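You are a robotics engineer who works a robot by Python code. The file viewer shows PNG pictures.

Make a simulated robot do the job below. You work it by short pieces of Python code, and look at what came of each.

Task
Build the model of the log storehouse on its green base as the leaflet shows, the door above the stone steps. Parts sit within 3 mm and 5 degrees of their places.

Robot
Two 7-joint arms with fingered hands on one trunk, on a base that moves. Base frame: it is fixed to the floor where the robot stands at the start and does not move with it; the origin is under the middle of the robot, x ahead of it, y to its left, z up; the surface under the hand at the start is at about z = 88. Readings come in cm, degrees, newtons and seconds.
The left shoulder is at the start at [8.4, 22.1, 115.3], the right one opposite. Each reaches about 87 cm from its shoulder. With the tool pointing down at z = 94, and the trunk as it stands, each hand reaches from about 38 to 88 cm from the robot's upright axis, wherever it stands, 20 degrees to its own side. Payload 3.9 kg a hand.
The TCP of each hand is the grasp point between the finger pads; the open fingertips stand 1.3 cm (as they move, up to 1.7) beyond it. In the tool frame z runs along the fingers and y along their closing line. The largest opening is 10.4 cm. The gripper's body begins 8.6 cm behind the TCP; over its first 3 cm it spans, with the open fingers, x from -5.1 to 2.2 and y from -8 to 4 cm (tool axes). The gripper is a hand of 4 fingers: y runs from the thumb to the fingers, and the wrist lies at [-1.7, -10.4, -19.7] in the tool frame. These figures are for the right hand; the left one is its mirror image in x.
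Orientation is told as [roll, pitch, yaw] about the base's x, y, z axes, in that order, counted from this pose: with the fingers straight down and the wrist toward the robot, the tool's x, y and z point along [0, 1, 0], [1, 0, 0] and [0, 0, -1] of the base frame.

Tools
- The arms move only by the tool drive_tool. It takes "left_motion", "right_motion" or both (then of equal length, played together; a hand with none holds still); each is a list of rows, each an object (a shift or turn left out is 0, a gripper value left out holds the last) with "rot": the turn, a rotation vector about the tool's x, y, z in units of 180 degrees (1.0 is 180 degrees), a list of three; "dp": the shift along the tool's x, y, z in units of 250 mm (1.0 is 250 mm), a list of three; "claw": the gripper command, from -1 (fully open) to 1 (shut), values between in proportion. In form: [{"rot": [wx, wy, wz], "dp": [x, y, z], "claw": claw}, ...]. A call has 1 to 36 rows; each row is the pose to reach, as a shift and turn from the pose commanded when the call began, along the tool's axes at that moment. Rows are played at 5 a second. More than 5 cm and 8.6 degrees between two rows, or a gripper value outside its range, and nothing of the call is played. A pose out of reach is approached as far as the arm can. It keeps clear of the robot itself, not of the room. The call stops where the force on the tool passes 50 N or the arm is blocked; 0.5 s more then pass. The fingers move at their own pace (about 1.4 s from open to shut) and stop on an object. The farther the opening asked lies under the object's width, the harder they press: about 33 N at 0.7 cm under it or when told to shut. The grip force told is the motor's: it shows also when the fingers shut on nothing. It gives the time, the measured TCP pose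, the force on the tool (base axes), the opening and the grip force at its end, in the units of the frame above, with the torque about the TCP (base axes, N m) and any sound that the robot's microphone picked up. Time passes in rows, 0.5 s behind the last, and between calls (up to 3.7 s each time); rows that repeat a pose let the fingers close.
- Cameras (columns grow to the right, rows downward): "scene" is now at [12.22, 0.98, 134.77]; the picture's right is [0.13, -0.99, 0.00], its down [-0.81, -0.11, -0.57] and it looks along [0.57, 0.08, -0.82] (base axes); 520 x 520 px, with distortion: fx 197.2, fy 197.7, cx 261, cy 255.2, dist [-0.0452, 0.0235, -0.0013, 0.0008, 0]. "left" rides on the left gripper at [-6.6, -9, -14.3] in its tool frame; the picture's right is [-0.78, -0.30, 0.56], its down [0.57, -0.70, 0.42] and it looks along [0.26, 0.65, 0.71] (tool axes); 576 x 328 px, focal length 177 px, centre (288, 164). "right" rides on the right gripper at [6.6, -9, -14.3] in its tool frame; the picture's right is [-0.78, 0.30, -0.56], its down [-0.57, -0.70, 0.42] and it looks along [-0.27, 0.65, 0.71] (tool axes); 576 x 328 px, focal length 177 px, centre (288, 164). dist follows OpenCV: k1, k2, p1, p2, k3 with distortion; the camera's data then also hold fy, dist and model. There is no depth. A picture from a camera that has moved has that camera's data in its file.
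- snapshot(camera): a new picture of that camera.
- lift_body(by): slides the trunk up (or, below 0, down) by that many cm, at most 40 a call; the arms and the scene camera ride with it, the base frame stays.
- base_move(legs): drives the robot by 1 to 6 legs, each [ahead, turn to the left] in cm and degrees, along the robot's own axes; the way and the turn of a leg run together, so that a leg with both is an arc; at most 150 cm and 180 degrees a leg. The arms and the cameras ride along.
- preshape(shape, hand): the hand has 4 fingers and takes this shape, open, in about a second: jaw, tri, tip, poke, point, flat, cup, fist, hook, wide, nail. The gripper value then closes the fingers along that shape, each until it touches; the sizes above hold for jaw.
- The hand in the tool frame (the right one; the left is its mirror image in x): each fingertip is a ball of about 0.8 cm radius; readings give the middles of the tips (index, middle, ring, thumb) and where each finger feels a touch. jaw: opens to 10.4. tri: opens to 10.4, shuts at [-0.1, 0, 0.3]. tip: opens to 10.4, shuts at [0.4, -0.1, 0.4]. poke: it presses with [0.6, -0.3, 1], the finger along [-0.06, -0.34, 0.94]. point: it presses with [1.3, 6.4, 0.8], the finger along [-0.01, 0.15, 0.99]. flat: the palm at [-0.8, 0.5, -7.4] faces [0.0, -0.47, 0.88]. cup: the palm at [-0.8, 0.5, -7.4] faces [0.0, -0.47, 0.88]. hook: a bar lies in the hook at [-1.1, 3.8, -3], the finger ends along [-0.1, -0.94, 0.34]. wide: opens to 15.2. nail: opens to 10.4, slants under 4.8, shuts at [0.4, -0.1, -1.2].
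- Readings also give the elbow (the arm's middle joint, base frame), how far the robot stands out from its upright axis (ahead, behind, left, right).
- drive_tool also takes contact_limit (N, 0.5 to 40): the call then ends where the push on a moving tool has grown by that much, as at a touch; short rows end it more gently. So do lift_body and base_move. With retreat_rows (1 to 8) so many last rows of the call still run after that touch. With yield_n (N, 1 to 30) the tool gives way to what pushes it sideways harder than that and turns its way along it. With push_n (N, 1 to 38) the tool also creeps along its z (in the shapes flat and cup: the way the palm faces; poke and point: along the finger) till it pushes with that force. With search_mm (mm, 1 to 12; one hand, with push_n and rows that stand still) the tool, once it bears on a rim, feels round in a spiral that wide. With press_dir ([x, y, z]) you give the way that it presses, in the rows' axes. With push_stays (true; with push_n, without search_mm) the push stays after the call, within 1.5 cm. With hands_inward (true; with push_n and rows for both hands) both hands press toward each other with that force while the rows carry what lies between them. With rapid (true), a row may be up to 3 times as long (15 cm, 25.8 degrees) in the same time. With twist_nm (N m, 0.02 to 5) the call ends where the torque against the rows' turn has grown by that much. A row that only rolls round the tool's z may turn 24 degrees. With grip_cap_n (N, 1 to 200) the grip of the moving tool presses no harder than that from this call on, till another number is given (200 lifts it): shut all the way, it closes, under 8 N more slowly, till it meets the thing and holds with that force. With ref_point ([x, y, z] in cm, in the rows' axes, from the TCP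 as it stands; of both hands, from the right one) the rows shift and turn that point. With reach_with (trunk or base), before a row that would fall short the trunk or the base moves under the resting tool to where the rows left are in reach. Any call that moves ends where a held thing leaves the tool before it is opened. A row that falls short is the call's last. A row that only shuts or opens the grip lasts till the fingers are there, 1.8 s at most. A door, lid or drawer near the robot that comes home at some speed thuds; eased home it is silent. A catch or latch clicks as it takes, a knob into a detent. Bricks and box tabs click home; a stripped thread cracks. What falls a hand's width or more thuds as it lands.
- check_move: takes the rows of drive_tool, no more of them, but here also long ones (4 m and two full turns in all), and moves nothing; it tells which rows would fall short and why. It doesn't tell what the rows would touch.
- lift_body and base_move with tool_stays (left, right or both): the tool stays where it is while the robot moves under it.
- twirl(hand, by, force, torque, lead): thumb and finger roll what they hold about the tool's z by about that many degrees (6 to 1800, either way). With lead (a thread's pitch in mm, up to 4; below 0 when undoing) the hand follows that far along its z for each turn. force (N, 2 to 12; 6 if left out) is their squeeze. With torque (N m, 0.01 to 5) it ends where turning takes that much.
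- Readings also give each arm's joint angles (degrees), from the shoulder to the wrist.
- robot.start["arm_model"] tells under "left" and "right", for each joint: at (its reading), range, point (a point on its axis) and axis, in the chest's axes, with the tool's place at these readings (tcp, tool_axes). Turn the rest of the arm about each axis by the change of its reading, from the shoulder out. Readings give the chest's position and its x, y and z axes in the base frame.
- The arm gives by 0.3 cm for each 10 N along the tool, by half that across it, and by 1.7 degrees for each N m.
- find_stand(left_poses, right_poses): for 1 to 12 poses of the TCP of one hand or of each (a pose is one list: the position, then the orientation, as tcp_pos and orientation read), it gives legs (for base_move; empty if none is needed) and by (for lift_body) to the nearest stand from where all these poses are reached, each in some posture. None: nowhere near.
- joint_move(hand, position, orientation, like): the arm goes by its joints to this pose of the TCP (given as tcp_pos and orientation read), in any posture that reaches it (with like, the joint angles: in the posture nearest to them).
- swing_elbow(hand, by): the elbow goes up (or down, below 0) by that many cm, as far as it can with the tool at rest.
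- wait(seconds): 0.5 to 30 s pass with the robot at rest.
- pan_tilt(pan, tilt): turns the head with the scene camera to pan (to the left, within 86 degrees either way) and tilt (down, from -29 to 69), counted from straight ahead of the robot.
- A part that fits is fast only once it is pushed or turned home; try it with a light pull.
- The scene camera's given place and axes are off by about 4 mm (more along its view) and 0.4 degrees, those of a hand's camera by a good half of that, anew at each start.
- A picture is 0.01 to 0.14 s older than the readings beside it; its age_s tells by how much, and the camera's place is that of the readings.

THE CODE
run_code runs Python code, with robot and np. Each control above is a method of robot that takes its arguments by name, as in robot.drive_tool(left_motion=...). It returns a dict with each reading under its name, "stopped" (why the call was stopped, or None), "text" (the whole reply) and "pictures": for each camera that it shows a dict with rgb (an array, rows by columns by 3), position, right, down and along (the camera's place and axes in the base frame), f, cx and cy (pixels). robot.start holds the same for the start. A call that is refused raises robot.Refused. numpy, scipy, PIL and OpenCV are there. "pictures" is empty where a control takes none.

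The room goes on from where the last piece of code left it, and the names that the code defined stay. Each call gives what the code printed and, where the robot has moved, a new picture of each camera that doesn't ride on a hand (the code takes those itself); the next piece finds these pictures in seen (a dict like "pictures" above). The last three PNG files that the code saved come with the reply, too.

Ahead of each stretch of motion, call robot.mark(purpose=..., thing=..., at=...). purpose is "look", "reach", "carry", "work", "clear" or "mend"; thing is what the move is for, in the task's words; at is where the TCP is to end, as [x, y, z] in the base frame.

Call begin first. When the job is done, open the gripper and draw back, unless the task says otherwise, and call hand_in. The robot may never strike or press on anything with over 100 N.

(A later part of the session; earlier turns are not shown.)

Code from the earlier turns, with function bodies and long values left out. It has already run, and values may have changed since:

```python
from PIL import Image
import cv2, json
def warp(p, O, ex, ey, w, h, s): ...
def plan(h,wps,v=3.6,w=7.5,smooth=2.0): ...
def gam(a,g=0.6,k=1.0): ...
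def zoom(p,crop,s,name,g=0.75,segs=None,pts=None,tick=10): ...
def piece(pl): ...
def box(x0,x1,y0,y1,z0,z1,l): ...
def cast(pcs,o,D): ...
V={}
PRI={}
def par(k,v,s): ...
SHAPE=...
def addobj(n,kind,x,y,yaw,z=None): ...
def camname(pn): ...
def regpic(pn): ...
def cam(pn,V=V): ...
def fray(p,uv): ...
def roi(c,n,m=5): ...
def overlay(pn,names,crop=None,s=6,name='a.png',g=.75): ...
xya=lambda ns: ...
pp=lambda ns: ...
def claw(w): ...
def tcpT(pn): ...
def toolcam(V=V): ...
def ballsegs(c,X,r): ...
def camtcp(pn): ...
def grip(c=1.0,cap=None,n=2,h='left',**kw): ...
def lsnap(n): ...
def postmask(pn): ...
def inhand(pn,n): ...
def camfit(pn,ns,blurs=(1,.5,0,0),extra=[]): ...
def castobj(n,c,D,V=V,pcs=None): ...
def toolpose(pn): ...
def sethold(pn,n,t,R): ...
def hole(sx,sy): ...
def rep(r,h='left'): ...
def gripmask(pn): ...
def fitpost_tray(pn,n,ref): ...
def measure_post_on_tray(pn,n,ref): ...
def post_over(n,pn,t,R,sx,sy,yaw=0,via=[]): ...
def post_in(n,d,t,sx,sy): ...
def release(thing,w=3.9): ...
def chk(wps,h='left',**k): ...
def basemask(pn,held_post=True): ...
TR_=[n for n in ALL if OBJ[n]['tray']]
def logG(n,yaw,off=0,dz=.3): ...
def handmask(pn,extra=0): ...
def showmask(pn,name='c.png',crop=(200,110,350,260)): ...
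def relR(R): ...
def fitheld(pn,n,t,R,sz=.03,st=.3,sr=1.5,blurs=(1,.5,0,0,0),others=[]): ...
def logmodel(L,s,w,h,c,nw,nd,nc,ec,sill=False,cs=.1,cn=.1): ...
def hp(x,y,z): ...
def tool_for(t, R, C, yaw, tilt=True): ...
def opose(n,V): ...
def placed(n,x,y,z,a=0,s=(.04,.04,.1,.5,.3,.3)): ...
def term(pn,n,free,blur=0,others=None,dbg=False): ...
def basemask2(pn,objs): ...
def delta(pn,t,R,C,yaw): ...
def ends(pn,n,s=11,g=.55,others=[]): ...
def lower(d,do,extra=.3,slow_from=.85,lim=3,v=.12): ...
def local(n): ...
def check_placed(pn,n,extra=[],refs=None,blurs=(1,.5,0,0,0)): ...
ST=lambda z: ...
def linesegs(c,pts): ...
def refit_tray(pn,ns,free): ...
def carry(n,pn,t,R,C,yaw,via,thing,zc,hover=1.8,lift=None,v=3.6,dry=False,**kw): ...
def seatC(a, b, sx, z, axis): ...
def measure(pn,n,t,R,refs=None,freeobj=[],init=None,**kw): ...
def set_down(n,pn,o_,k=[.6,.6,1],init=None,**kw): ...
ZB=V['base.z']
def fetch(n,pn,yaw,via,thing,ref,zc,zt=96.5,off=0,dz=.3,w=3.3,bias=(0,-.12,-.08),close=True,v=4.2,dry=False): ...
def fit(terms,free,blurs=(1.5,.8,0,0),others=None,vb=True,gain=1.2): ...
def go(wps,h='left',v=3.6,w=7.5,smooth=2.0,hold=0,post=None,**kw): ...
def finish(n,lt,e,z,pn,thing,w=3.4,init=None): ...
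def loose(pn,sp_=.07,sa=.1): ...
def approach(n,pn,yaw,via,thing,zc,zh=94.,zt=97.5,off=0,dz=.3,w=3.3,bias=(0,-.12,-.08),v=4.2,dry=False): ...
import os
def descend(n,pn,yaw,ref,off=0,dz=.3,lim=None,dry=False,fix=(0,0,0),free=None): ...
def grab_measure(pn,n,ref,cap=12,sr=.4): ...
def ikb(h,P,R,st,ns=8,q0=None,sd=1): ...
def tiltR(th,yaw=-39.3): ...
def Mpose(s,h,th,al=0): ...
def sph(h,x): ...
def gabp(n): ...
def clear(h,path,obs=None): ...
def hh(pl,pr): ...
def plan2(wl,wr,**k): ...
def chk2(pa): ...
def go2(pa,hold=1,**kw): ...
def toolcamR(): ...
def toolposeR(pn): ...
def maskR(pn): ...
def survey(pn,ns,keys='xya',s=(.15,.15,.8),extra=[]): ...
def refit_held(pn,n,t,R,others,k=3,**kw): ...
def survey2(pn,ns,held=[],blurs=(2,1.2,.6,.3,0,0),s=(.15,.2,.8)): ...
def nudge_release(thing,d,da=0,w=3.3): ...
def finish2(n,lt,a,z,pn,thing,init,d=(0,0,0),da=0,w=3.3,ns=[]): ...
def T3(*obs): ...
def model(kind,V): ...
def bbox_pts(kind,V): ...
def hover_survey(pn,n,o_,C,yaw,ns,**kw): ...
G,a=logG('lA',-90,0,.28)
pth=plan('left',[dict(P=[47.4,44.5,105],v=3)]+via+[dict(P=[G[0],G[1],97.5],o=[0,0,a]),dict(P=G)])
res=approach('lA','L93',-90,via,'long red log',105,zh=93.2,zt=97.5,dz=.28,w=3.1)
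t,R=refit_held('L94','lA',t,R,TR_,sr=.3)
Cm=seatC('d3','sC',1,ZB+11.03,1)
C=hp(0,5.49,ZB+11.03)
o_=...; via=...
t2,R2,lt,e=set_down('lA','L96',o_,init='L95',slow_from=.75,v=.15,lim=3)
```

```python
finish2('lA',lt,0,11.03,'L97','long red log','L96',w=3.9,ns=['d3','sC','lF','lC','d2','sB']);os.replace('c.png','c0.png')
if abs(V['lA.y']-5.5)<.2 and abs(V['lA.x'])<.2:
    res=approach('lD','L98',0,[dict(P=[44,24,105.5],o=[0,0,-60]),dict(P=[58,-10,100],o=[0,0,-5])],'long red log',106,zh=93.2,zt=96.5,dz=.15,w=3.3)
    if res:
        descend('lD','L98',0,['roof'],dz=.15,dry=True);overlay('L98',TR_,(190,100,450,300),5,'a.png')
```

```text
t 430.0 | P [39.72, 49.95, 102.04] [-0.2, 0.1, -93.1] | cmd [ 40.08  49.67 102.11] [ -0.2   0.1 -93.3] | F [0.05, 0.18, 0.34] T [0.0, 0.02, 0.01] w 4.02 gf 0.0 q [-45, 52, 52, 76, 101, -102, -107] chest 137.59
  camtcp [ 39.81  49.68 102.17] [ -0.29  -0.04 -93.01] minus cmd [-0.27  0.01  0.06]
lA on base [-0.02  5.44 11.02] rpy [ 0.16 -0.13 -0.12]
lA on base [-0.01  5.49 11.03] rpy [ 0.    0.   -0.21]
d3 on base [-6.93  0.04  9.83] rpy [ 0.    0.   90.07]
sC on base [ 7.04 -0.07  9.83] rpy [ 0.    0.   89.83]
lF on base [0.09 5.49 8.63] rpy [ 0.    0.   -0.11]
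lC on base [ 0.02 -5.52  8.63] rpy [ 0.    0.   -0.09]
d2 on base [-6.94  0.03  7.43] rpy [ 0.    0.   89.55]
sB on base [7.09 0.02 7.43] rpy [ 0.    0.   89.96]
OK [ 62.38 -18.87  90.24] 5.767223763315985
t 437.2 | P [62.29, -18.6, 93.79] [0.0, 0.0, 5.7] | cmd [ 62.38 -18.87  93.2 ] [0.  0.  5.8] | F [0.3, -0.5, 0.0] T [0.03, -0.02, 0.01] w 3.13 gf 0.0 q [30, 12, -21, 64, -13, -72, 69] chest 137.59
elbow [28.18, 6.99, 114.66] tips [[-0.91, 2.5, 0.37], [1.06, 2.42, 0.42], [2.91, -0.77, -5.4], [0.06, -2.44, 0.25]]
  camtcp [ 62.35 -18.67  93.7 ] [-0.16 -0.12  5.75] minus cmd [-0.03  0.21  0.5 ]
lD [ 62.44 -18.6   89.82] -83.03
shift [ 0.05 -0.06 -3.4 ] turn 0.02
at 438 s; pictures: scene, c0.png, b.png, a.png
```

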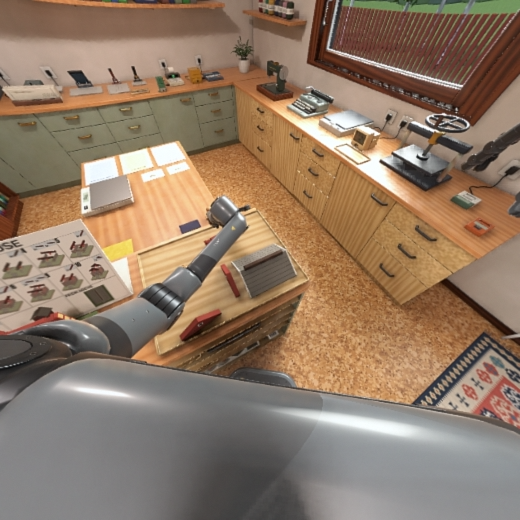

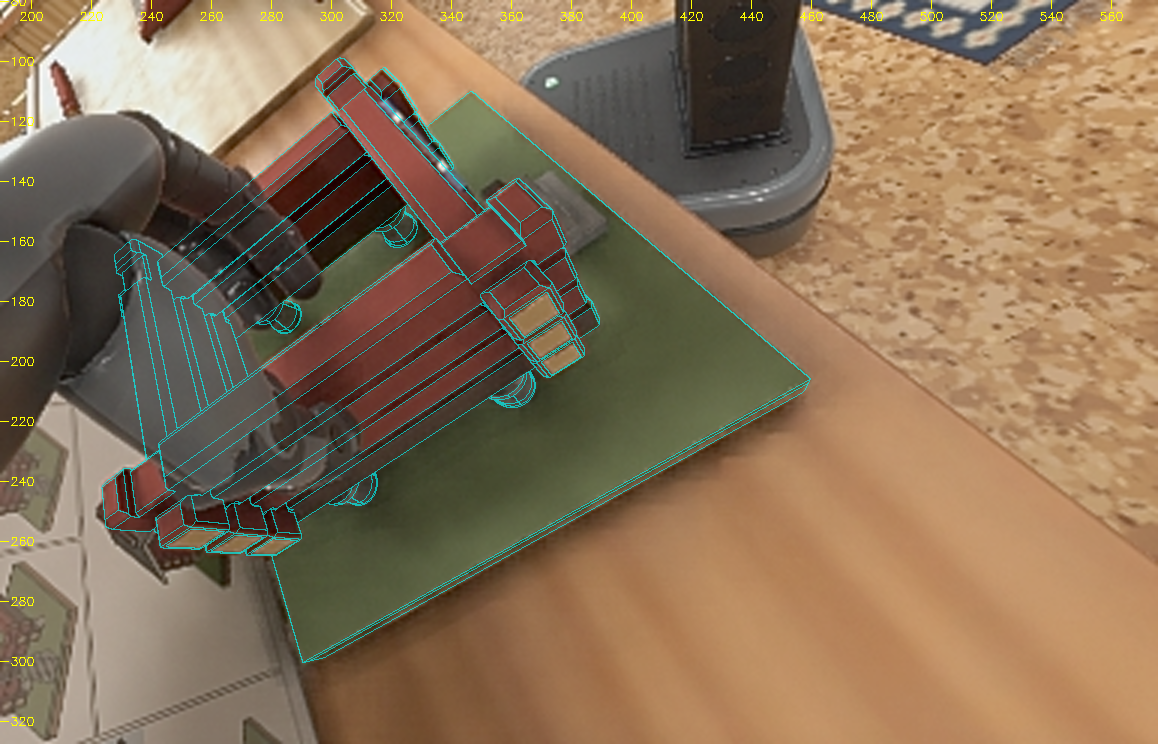

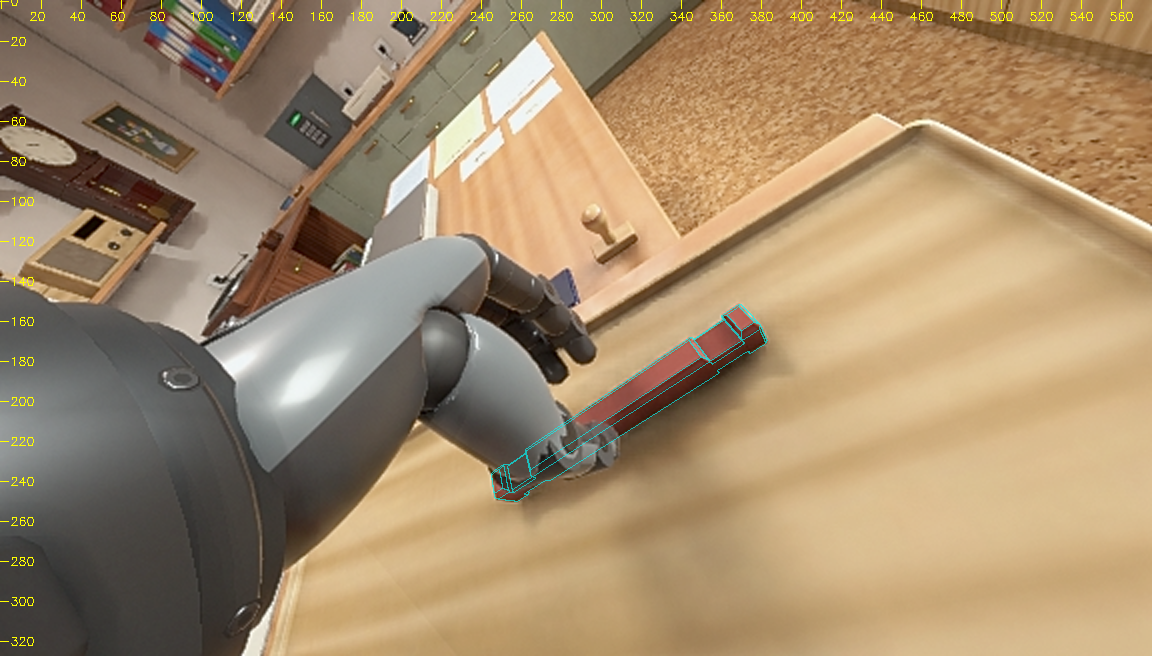

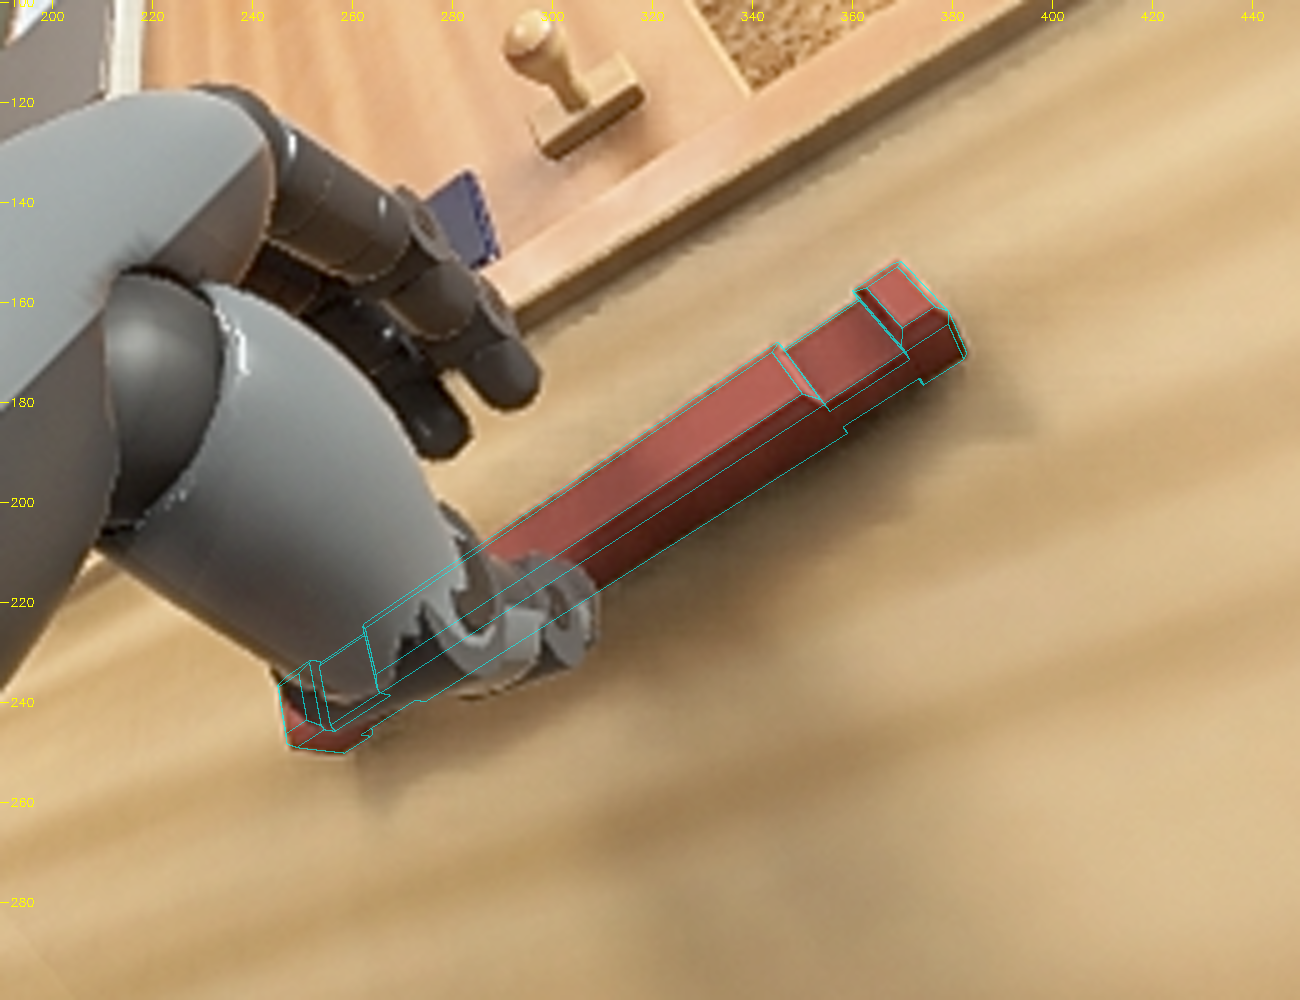

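```python
descend('lD','L98',0,[],dz=.17)
t,R=grab_measure('L99','lD',[]);t,R=refit_held('L99','lD',t,R,TR_,sr=.3);overlay('L99',['lD'],name='b.png')
Cm=seatC('d3','sC',-1,ZB+11.03,1);C=hp(0,-5.5,ZB+11.03);print(Cm,C)
if .1<t[2]<.75:
    via=[dict(P=[52,2,102],o=[0,0,-35]),dict(P=[43,23,105.7],o=[0,0,-82])]
    o_=carry('lD','L100',t,R,C,-90,via,'long red log',105.7,hover=1.45,lift=95.5,v=4.2)
    if o_:o_=hover_survey('L100','lD',o_,C,-90,['d3','sC','lA','lC']);print(seatC('d3','sC',-1,ZB+11.03,1))
```

```text
lD [ 62.44 -18.6   89.82] -83.03
shift [ 0.05 -0.06 -3.38] turn 0.01
t 442.3 | P [62.36, -18.79, 90.34] [-0.1, -0.1, 5.7] | cmd [ 62.44 -18.93  89.82] [0.  0.  5.8] | F [0.22, -0.16, 0.31] T [-0.04, -0.02, 0.04] w 0.94 gf 12.6 q [30, 12, -24, 57, -12, -66, 74] chest 137.62
    left_touch [[-0.76, 0.69, 0.49], [1.11, 0.68, 0.44], None, [-0.06, -1.13, 0.31]]
tips [[-0.8, 1.18, 0.48], [1.08, 1.3, 0.34], [3.02, -0.74, -5.66], [-0.03, -1.71, 0.34]]
  camtcp [ 62.26 -18.89  90.28] [-0.25  0.02  5.8 ] minus cmd [-0.17  0.05  0.46]
L99 in hand [ 0.27 -0.2   0.44] yaw/tilt/roll [-0.34 -0.4   0.99] tool [ 62.26 -18.89  90.28] [-0.25  0.02  5.8 ]
L99 in hand [ 0.26 -0.21  0.43] yaw/tilt/roll [-0.32 -0.5   1.48] tool [ 62.26 -18.89  90.28] [-0.25  0.02  5.8 ]
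notches [33.22 39.36] [47.16 39.23] span 13.95 z 100.38
[ 40.19  39.29 101.58] [ 40.14  39.31 101.58]
OK
t 449.3 | P [39.51, 39.27, 103.54] [-0.2, -0.2, -90.4] | cmd [ 39.88  39.1  103.46] [ -0.5   0.  -90.4] | F [0.0, -1.4, -0.1] T [0.02, 0.02, -0.01] w 0.94 gf 11.9 q [-50, 43, 52, 103, 103, -93, -88] chest 137.57
    left_touch [[-0.93, 0.66, 0.41], [1.03, 0.69, 0.46], None, [-0.03, -1.02, 0.34]]
elbow [6.97, 42.03, 126.01] tips [[-0.8, 1.18, 0.48], [1.08, 1.3, 0.34], [2.97, -0.39, -6.42], [-0.03, -1.71, 0.34]]
  camtcp [ 39.6   39.06 103.49] [ -0.38  -0.18 -90.3 ] minus cmd [-0.28 -0.03  0.03]
camcorr [-0.13  0.03 -0.02 -0.09  0.   -0.08]
L100 in hand [ 0.29 -0.25  0.42] yaw/tilt/roll [ 0.54 -0.84  1.73] tool [ 39.72  39.09 103.56] [ -0.41  -0.13 -90.2 ]
delta [ 0.14 -0.03 -1.55] dori [-0.43  0.13  0.64]
d3 on base [-6.98  0.04  9.83] rpy [ 0.    0.   89.88]
sC on base [ 7.06 -0.03  9.83] rpy [ 0.    0.   90.11]
lA on base [-0.04  5.5  11.03] rpy [ 0.    0.   -0.47]
lC on base [ 0.03 -5.53  8.63] rpy [ 0.    0.   -0.15]
L100 in hand [ 0.29 -0.28  0.42] yaw/tilt/roll [ 0.56 -1.    1.99] tool [ 39.68  39.09 103.61] [ -0.38  -0.17 -90.33]
delta [ 0.18 -0.07 -1.6 ] dori [-0.62  0.17  0.78]
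notches [33.15 39.36] [47.21 39.27] span 14.07 z 100.38
[ 40.18  39.32 101.58]
at 450 s; pictures: scene, b.png, a.png
```

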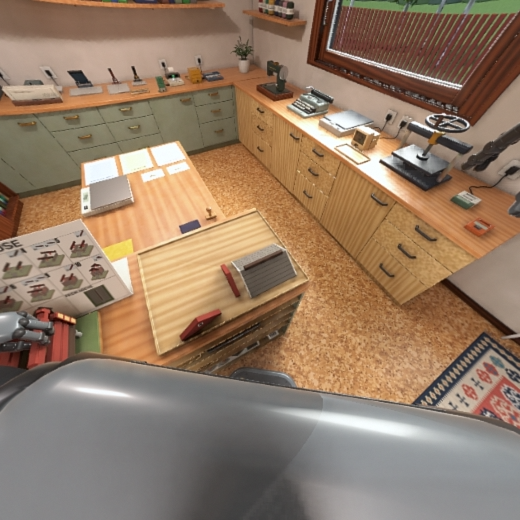

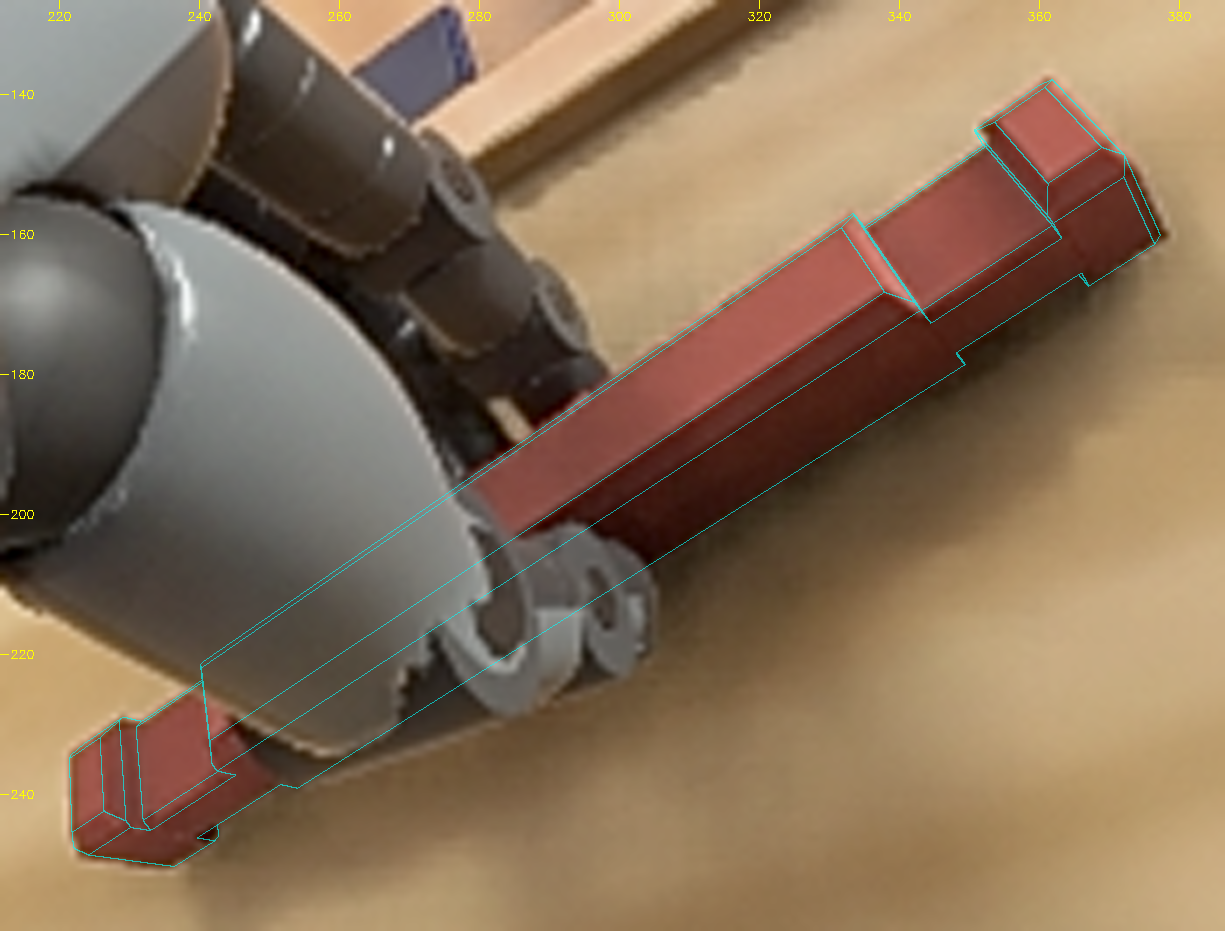

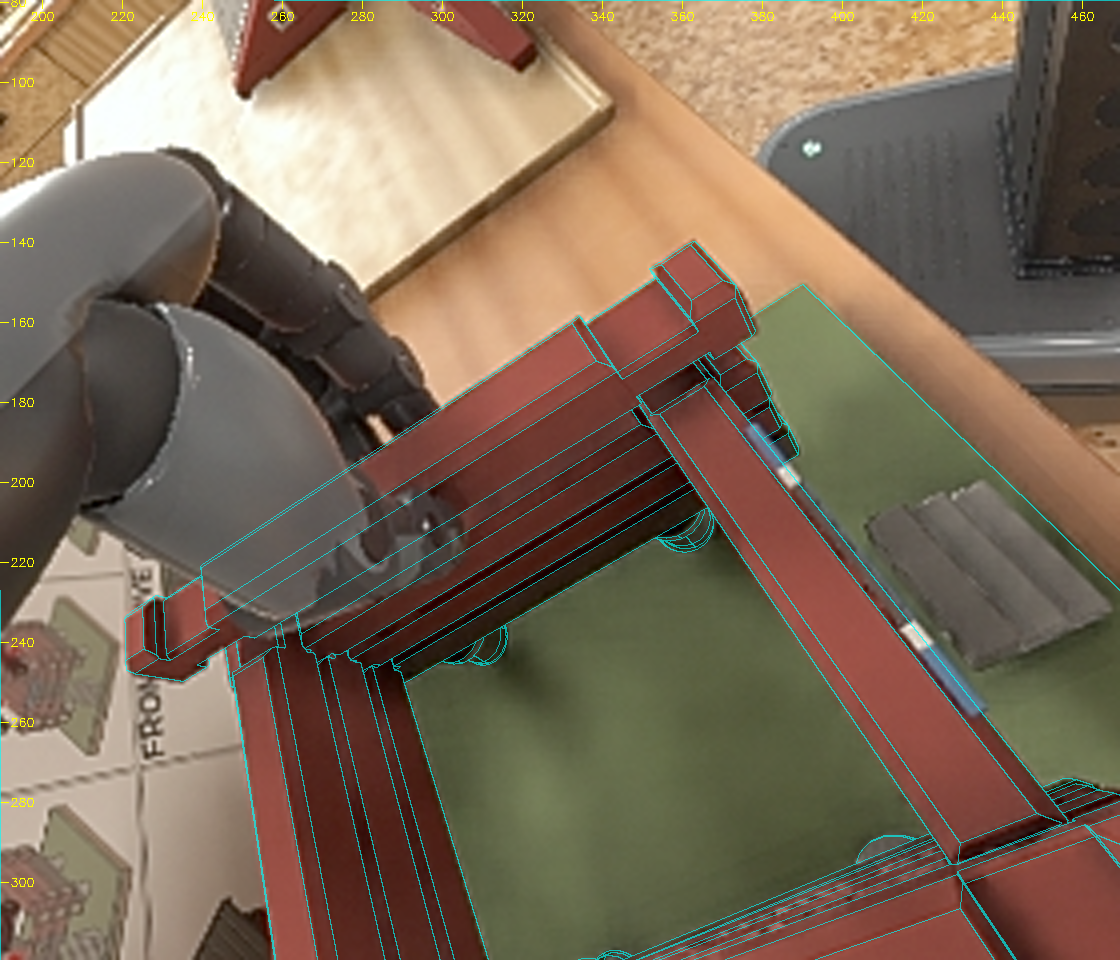

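```python
t1,R1,d,do=o_
t2,R2,lt,e=set_down('lD','L101',(t1,R1,d+[-.03,0,0],np.array([0,.15,.45])),init='L100',slow_from=.75,v=.15,lim=3)
```

```text
t 454.6 | P [39.57, 39.11, 101.87] [-0.4, -0.1, -89.7] | cmd [ 40.03  39.03 101.87] [ -0.5   0.1 -90. ] | F [0.9, 1.1, 1.3] T [-0.03, -0.01, 0.0] w 0.95 gf 12.1 q [-49, 43, 50, 102, 101, -92, -89] chest 137.57
   STOP: stopped in row 11 (left hand): the force on the tool changed by as much as was asked; the commanded pose now lies on the row's line, as far along as the tool got
    left_touch [[-0.8, 0.6, 0.36], [1.14, 0.64, 0.44], None, [-0.04, -1.12, 0.29]]
height above seat 0.01
tips [[-0.79, 1.19, 0.35], [1.08, 1.2, 0.41], [2.97, -0.39, -6.42], [-0.03, -1.71, 0.34]]
  camtcp [ 39.74  38.92 101.97] [ -0.42  -0.13 -89.85] minus cmd [-0.29 -0.11  0.1 ]
camcorr [-0.06  0.06 -0.03 -0.09 -0.03 -0.07]
L101 in hand [ 0.28 -0.3   0.42] yaw/tilt/roll [ 0.39 -1.09  2.31] tool [ 39.83  38.98 101.99] [ -0.41  -0.1  -89.73]
lD on base [-0.03 -5.52 11.02] rpy [ -2.22   0.68 179.98]
at 455 s; pictures: scene, a.png, b.png
```

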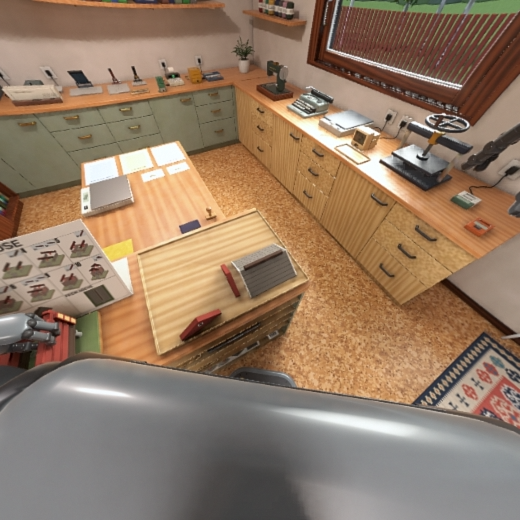

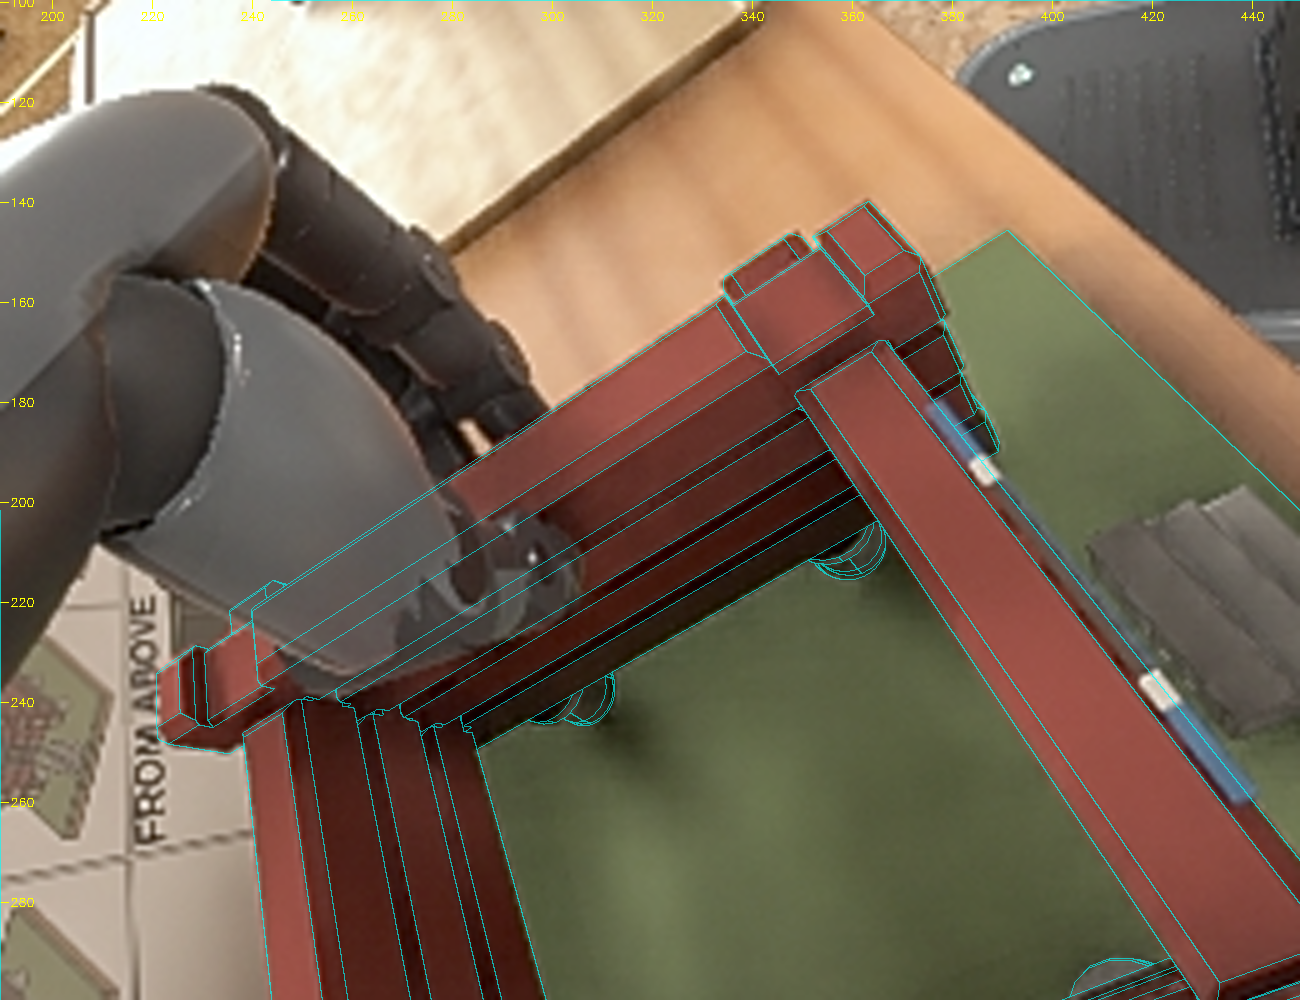

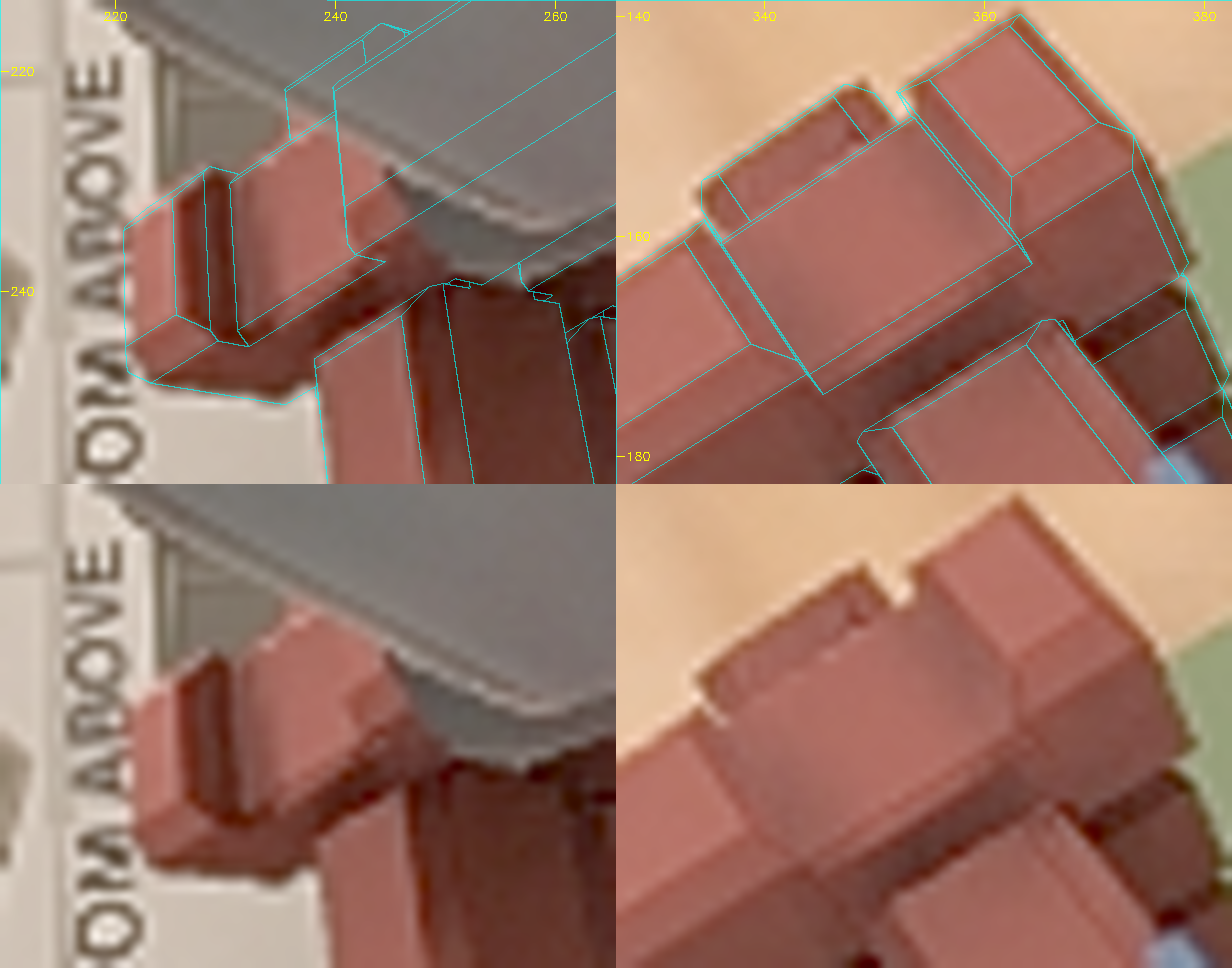

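```python
finish2('lD',lt,0,11.03,'L102','long red log','L101',w=3.3,ns=['d3','sC','lA','lC'])
a=zoom(cam('L93'),(240,0,470,110),6,None);Image.fromarray(a).save('a.png')
a=zoom(cam('L82'),(130,220,250,328),7,None);b=zoom(cam('L73'),(180,220,320,328),7,None);Image.fromarray(np.concatenate([a,b],1)).save('b.png')
```

```text
t 456.7 | P [39.58, 39.12, 101.82] [-0.4, -0.1, -89.7] | cmd [ 40.03  39.03 101.87] [ -0.5   0.1 -90. ] | F [-0.15, 0.11, 0.58] T [-0.02, -0.01, -0.01] w 3.35 gf 0.1 q [-49, 43, 50, 102, 101, -92, -89] chest 137.57
  camtcp [ 39.75  38.93 101.92] [ -0.42  -0.13 -89.87] minus cmd [-0.29 -0.09  0.05]
lD on base [-0.04 -5.52 11.03] rpy [ 0.37 -0.49 -0.09]
lD on base [-0.03 -5.51 11.03] rpy [ 0.    0.   -0.39]
d3 on base [-6.97  0.04  9.83] rpy [ 0.   0.  89.7]
sC on base [ 7.04 -0.04  9.83] rpy [ 0.    0.   90.02]
lA on base [-0.    5.52 11.03] rpy [ 0.    0.   -0.28]
lC on base [ 0.04 -5.53  8.63] rpy [ 0.    0.   -0.24]
at 457 s; pictures: scene, c.png, a.png, b.png
```

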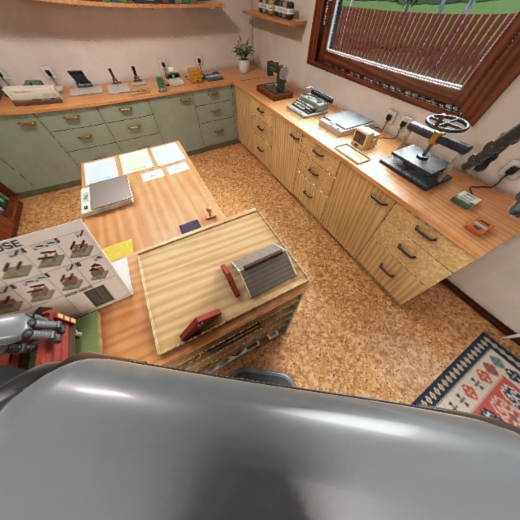

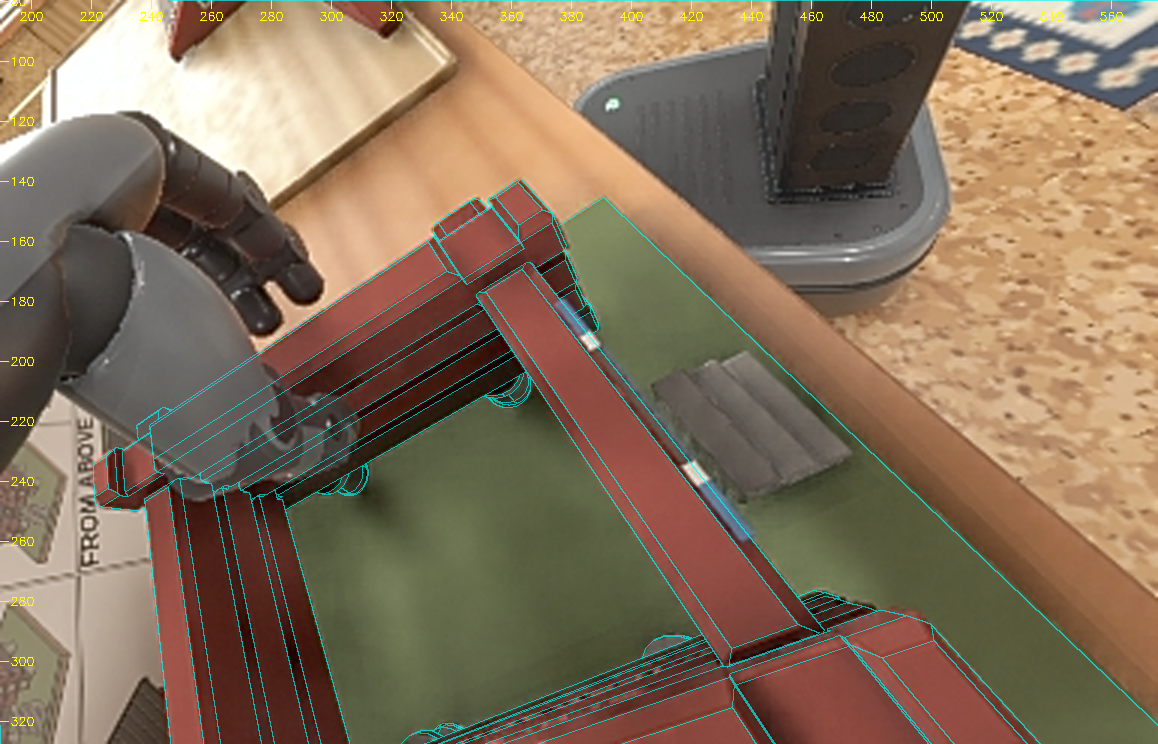

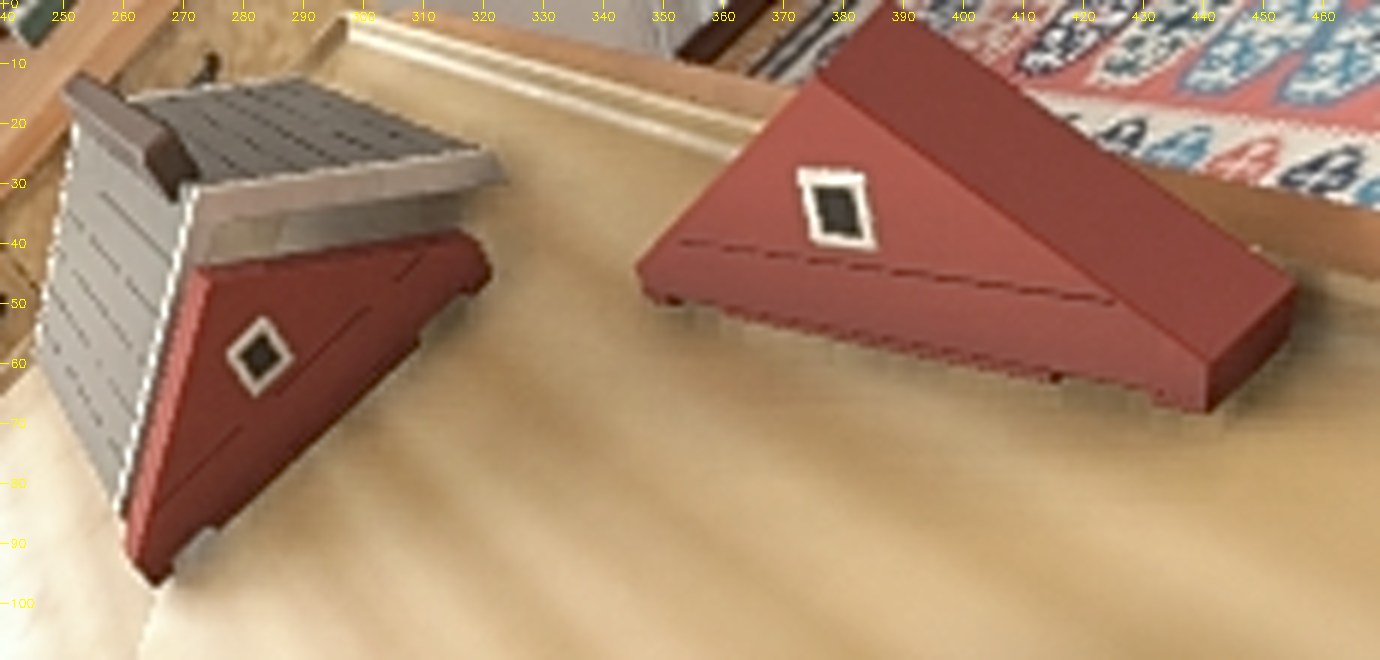

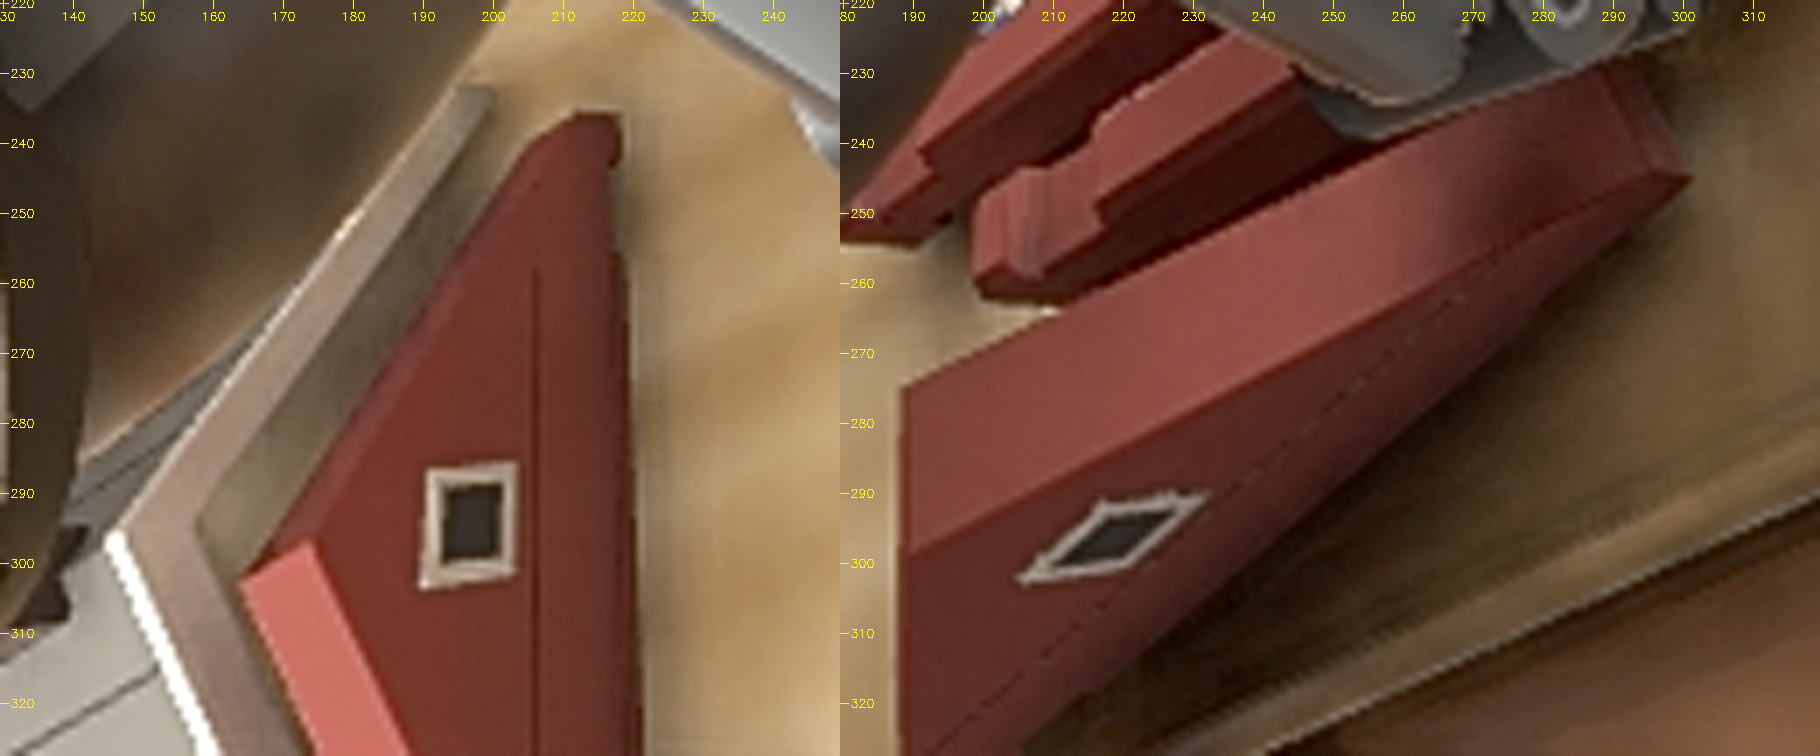

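```python
_model3=model
def model(kind,V):
    if kind!='gable':return _model3(kind,V)
    L,t,h0,h1,nd,c=[V[k] for k in('gL','gt','gh0','gh1','gnd','gc')];k=(h1-h0)/(L/2);s=5.5;nw=V['nw'];nc=V['nc']
    o=[piece([((0,0,-1),-nd,1),((0,1,0),t/2,2),((0,-1,0),t/2,3),((1,0,0),L/2,4),((-1,0,0),L/2,5),((k,0,1),h1,6),((-k,0,1),h1,7)])]
    ft=[((0,0,1),nd+.01,1),((0,0,-1),0,1),((0,1,0),t/2,2),((0,-1,0),t/2,3),((0,1,-1),t/2-c,8),((0,-1,-1),t/2-c,9)]
    o.append(piece(ft+[((1,0,0),s-nw,10),((-1,0,0),s-nw,11),((1,0,-1),s-nw-nc,10),((-1,0,-1),s-nw-nc,11)]))
    for sg,a in((1,0),(-1,1)):o.append(piece(ft+[((-sg,0,0),-(s+nw),11-a),((-sg,0,-1),-(s+nw)-nc,11-a),((sg,0,0),L/2,4+a),((sg,0,-1),L/2-.14,4+a)]))
    w,z,f=V['gww']/2,V['gwz'],V['gwf'];h=V['gwh']/2
    o.append(piece([((1,0,0),w,12),((-1,0,0),w,12),((0,0,1),z+h,12),((0,0,-1),h-z,12),((0,1,0),t/2+V['gwp'],12),((0,-1,0),t/2+V['gwp'],12)]))
    o.append(piece([((1,0,0),w-f,13),((-1,0,0),w-f,13),((0,0,1),z+h-f,13),((0,0,-1),h-f-z,13),((0,1,0),t/2+V['gwp']+.01,13),((0,-1,0),t/2+V['gwp']+.01,13)]))
    return o
GP=dict(gL=(15,.05),gt=(1.8,.1),gh0=(1.35,.2),gh1=(6.2,.2),gnd=(.58,.05),gc=(.3,.05),gww=(1.9,.3),gwh=(1.8,.3),gwz=(3.6,.3),gwf=(.25,.08),gwp=(.08,.05))
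for k,(v,s) in GP.items():par(k,v,s)
SHAPE['gable']=list(GP)
GPICS=['L54','L59','L72','L73','L77','L82','L83','L87','L93','L94']
for n in('g1','g2'):
    for k,s in zip('xya',(.2,.2,1)):PRI[n+'.'+k]=(V[n+'.'+k],s)
terms=[(pn,m) for pn in GPICS for m in('g1','g2')]
fit(terms,list(GP),blurs=(1.5,1),vb=False,gain=1.4,others=['roof','g1','g2'])
sd=fit(terms+[(pn,'roof') for pn in GPICS],list(GP)+xya(['g1','g2'])+pp(GPICS),blurs=(1,.5,0,0),vb=True,gain=1.4,others=['roof','g1','g2'])
print({k:round(float(V[k]),2) for k in list(GP)+xya(['g1','g2'])})
overlay('L93',TR_,(240,0,470,110),6,'a.png');a=overlay('L82',TR_,(130,220,250,328),7,None);b=overlay('L73',TR_,(180,220,320,328),7,None);Image.fromarray(np.concatenate([a,b],1)).save('b.png')
```

```text
blur 1 err 11.2 n 26 max step 0.227 g1.a
blur 0.5 err 12.4 n 26 max step 0.089 L72.4
blur 0 err 13.2 n 26 max step 0.057 L54.3
blur 0 err 13.0 n 26 max step 0.037 L54.3
{'gL': 14.95, 'gt': 1.79, 'gh0': 1.38, 'gh1': 6.21, 'gnd': 0.59, 'gc': 0.33, 'gww': 1.63, 'gwh': 1.61, 'gwz': 3.59, 'gwf': 0.28, 'gwp': 0.08, 'g1.x': 29.6, 'g1.y': 3.04, 'g1.a': 99.79, 'g2.x': 40.42, 'g2.y': -12.32, 'g2.a': -0.27}
at 457 s; pictures: a.png, b.png
```

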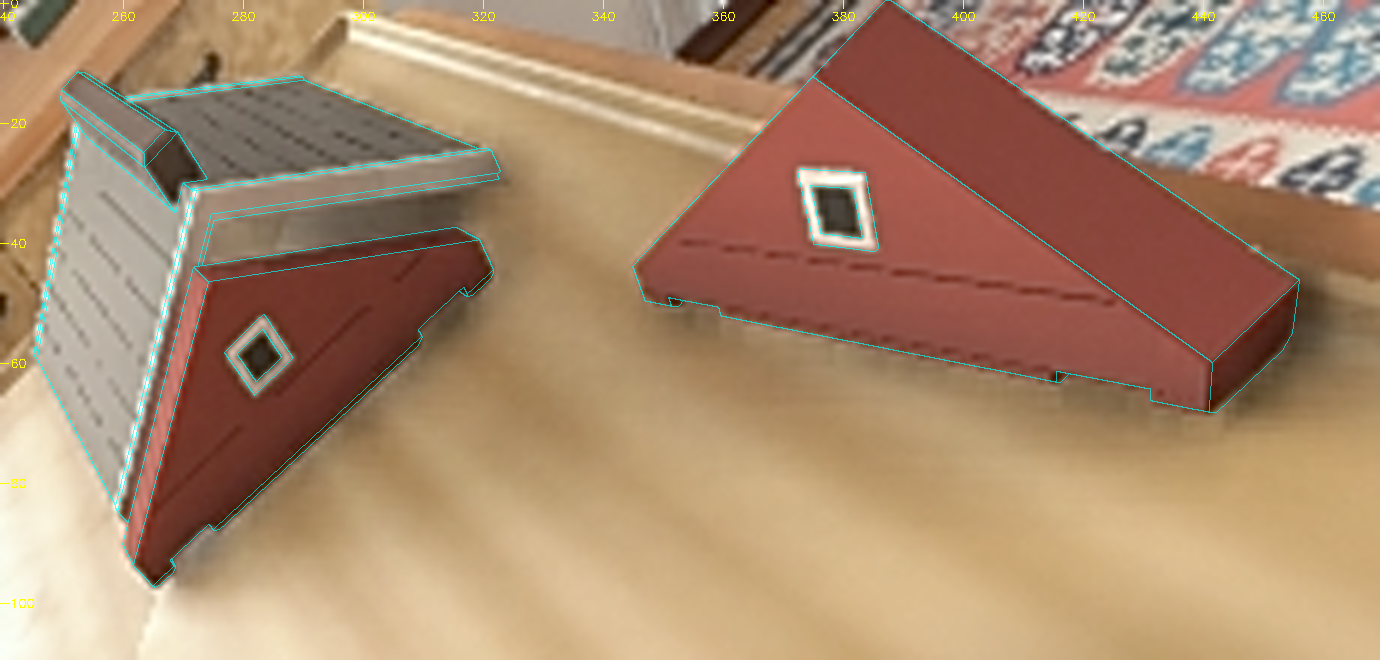

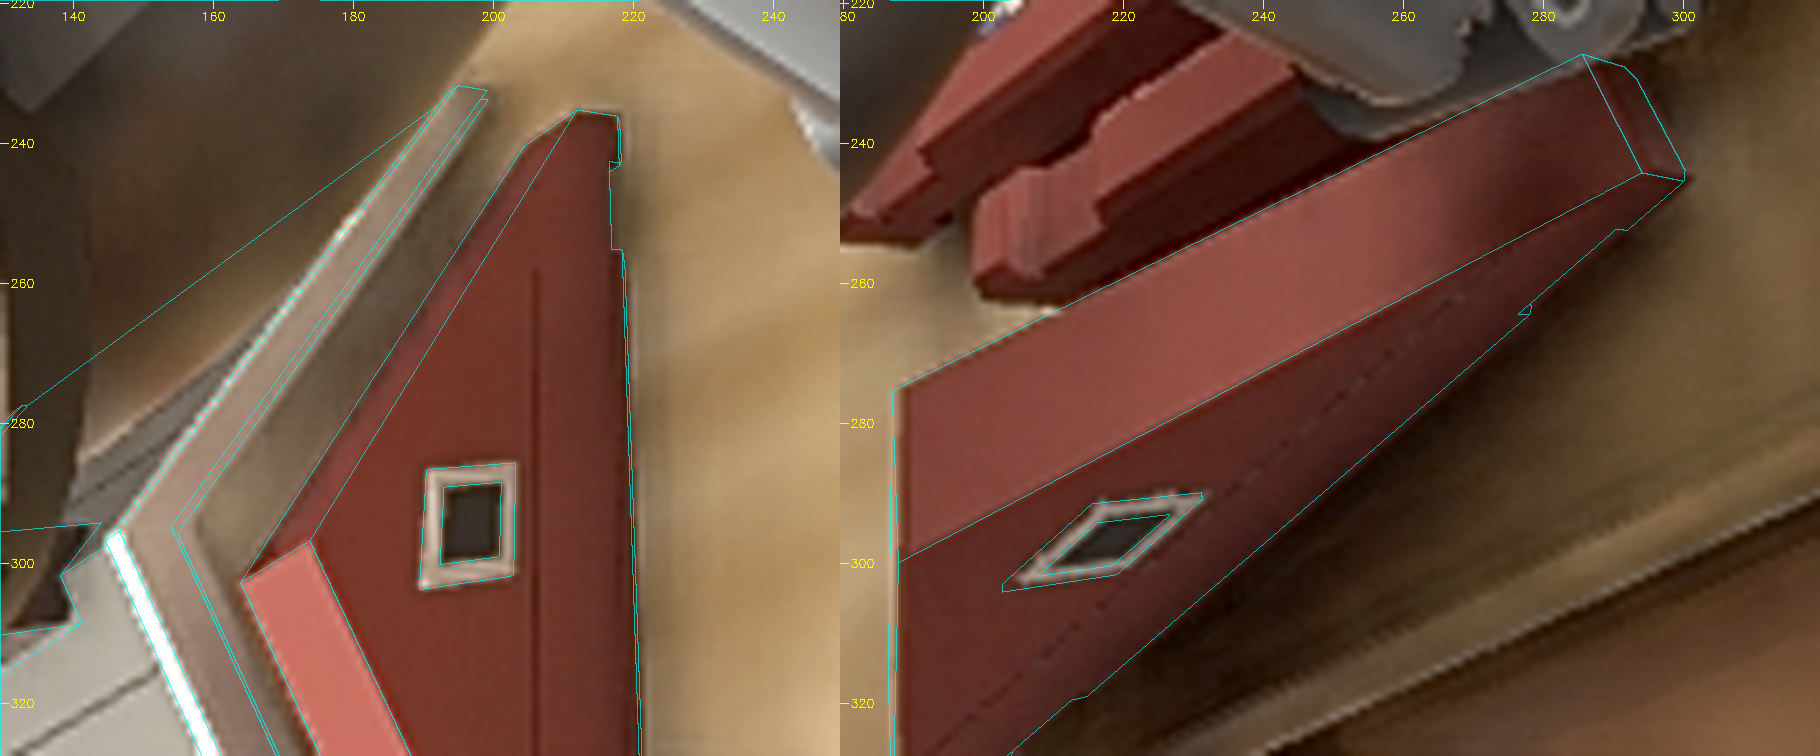

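```python
Pt,Rt=toolposeR('R4');c=cam('L58');print('view in tool',Rt.T@(c['position']-Pt))
ims=[]
for x in(1.3,.3):
    im=warp(c,Pt+Rt@[x,8,-12],-Rt[:,1],Rt[:,2],18,14,45).copy();im=gam(im,.75).copy()
    for y in range(-10,9,2):
        for z in range(-12,3,2):cv2.circle(im,(int((8-y)*45),int((z+12)*45)),2,(0,255,255),-1)
        cv2.putText(im,str(y),(int((8-y)*45),12),0,.45,(255,255,0),1)
    for z in range(-12,3,2):cv2.putText(im,str(z),(2,int((z+12)*45)),0,.45,(255,255,0),1)
    ims.append(im)
Image.fromarray(np.concatenate(ims,1)).save('a.png')
```

```text
view in tool [ 29.52 -25.13 -27.3 ]
at 457 s; pictures: a.png
```

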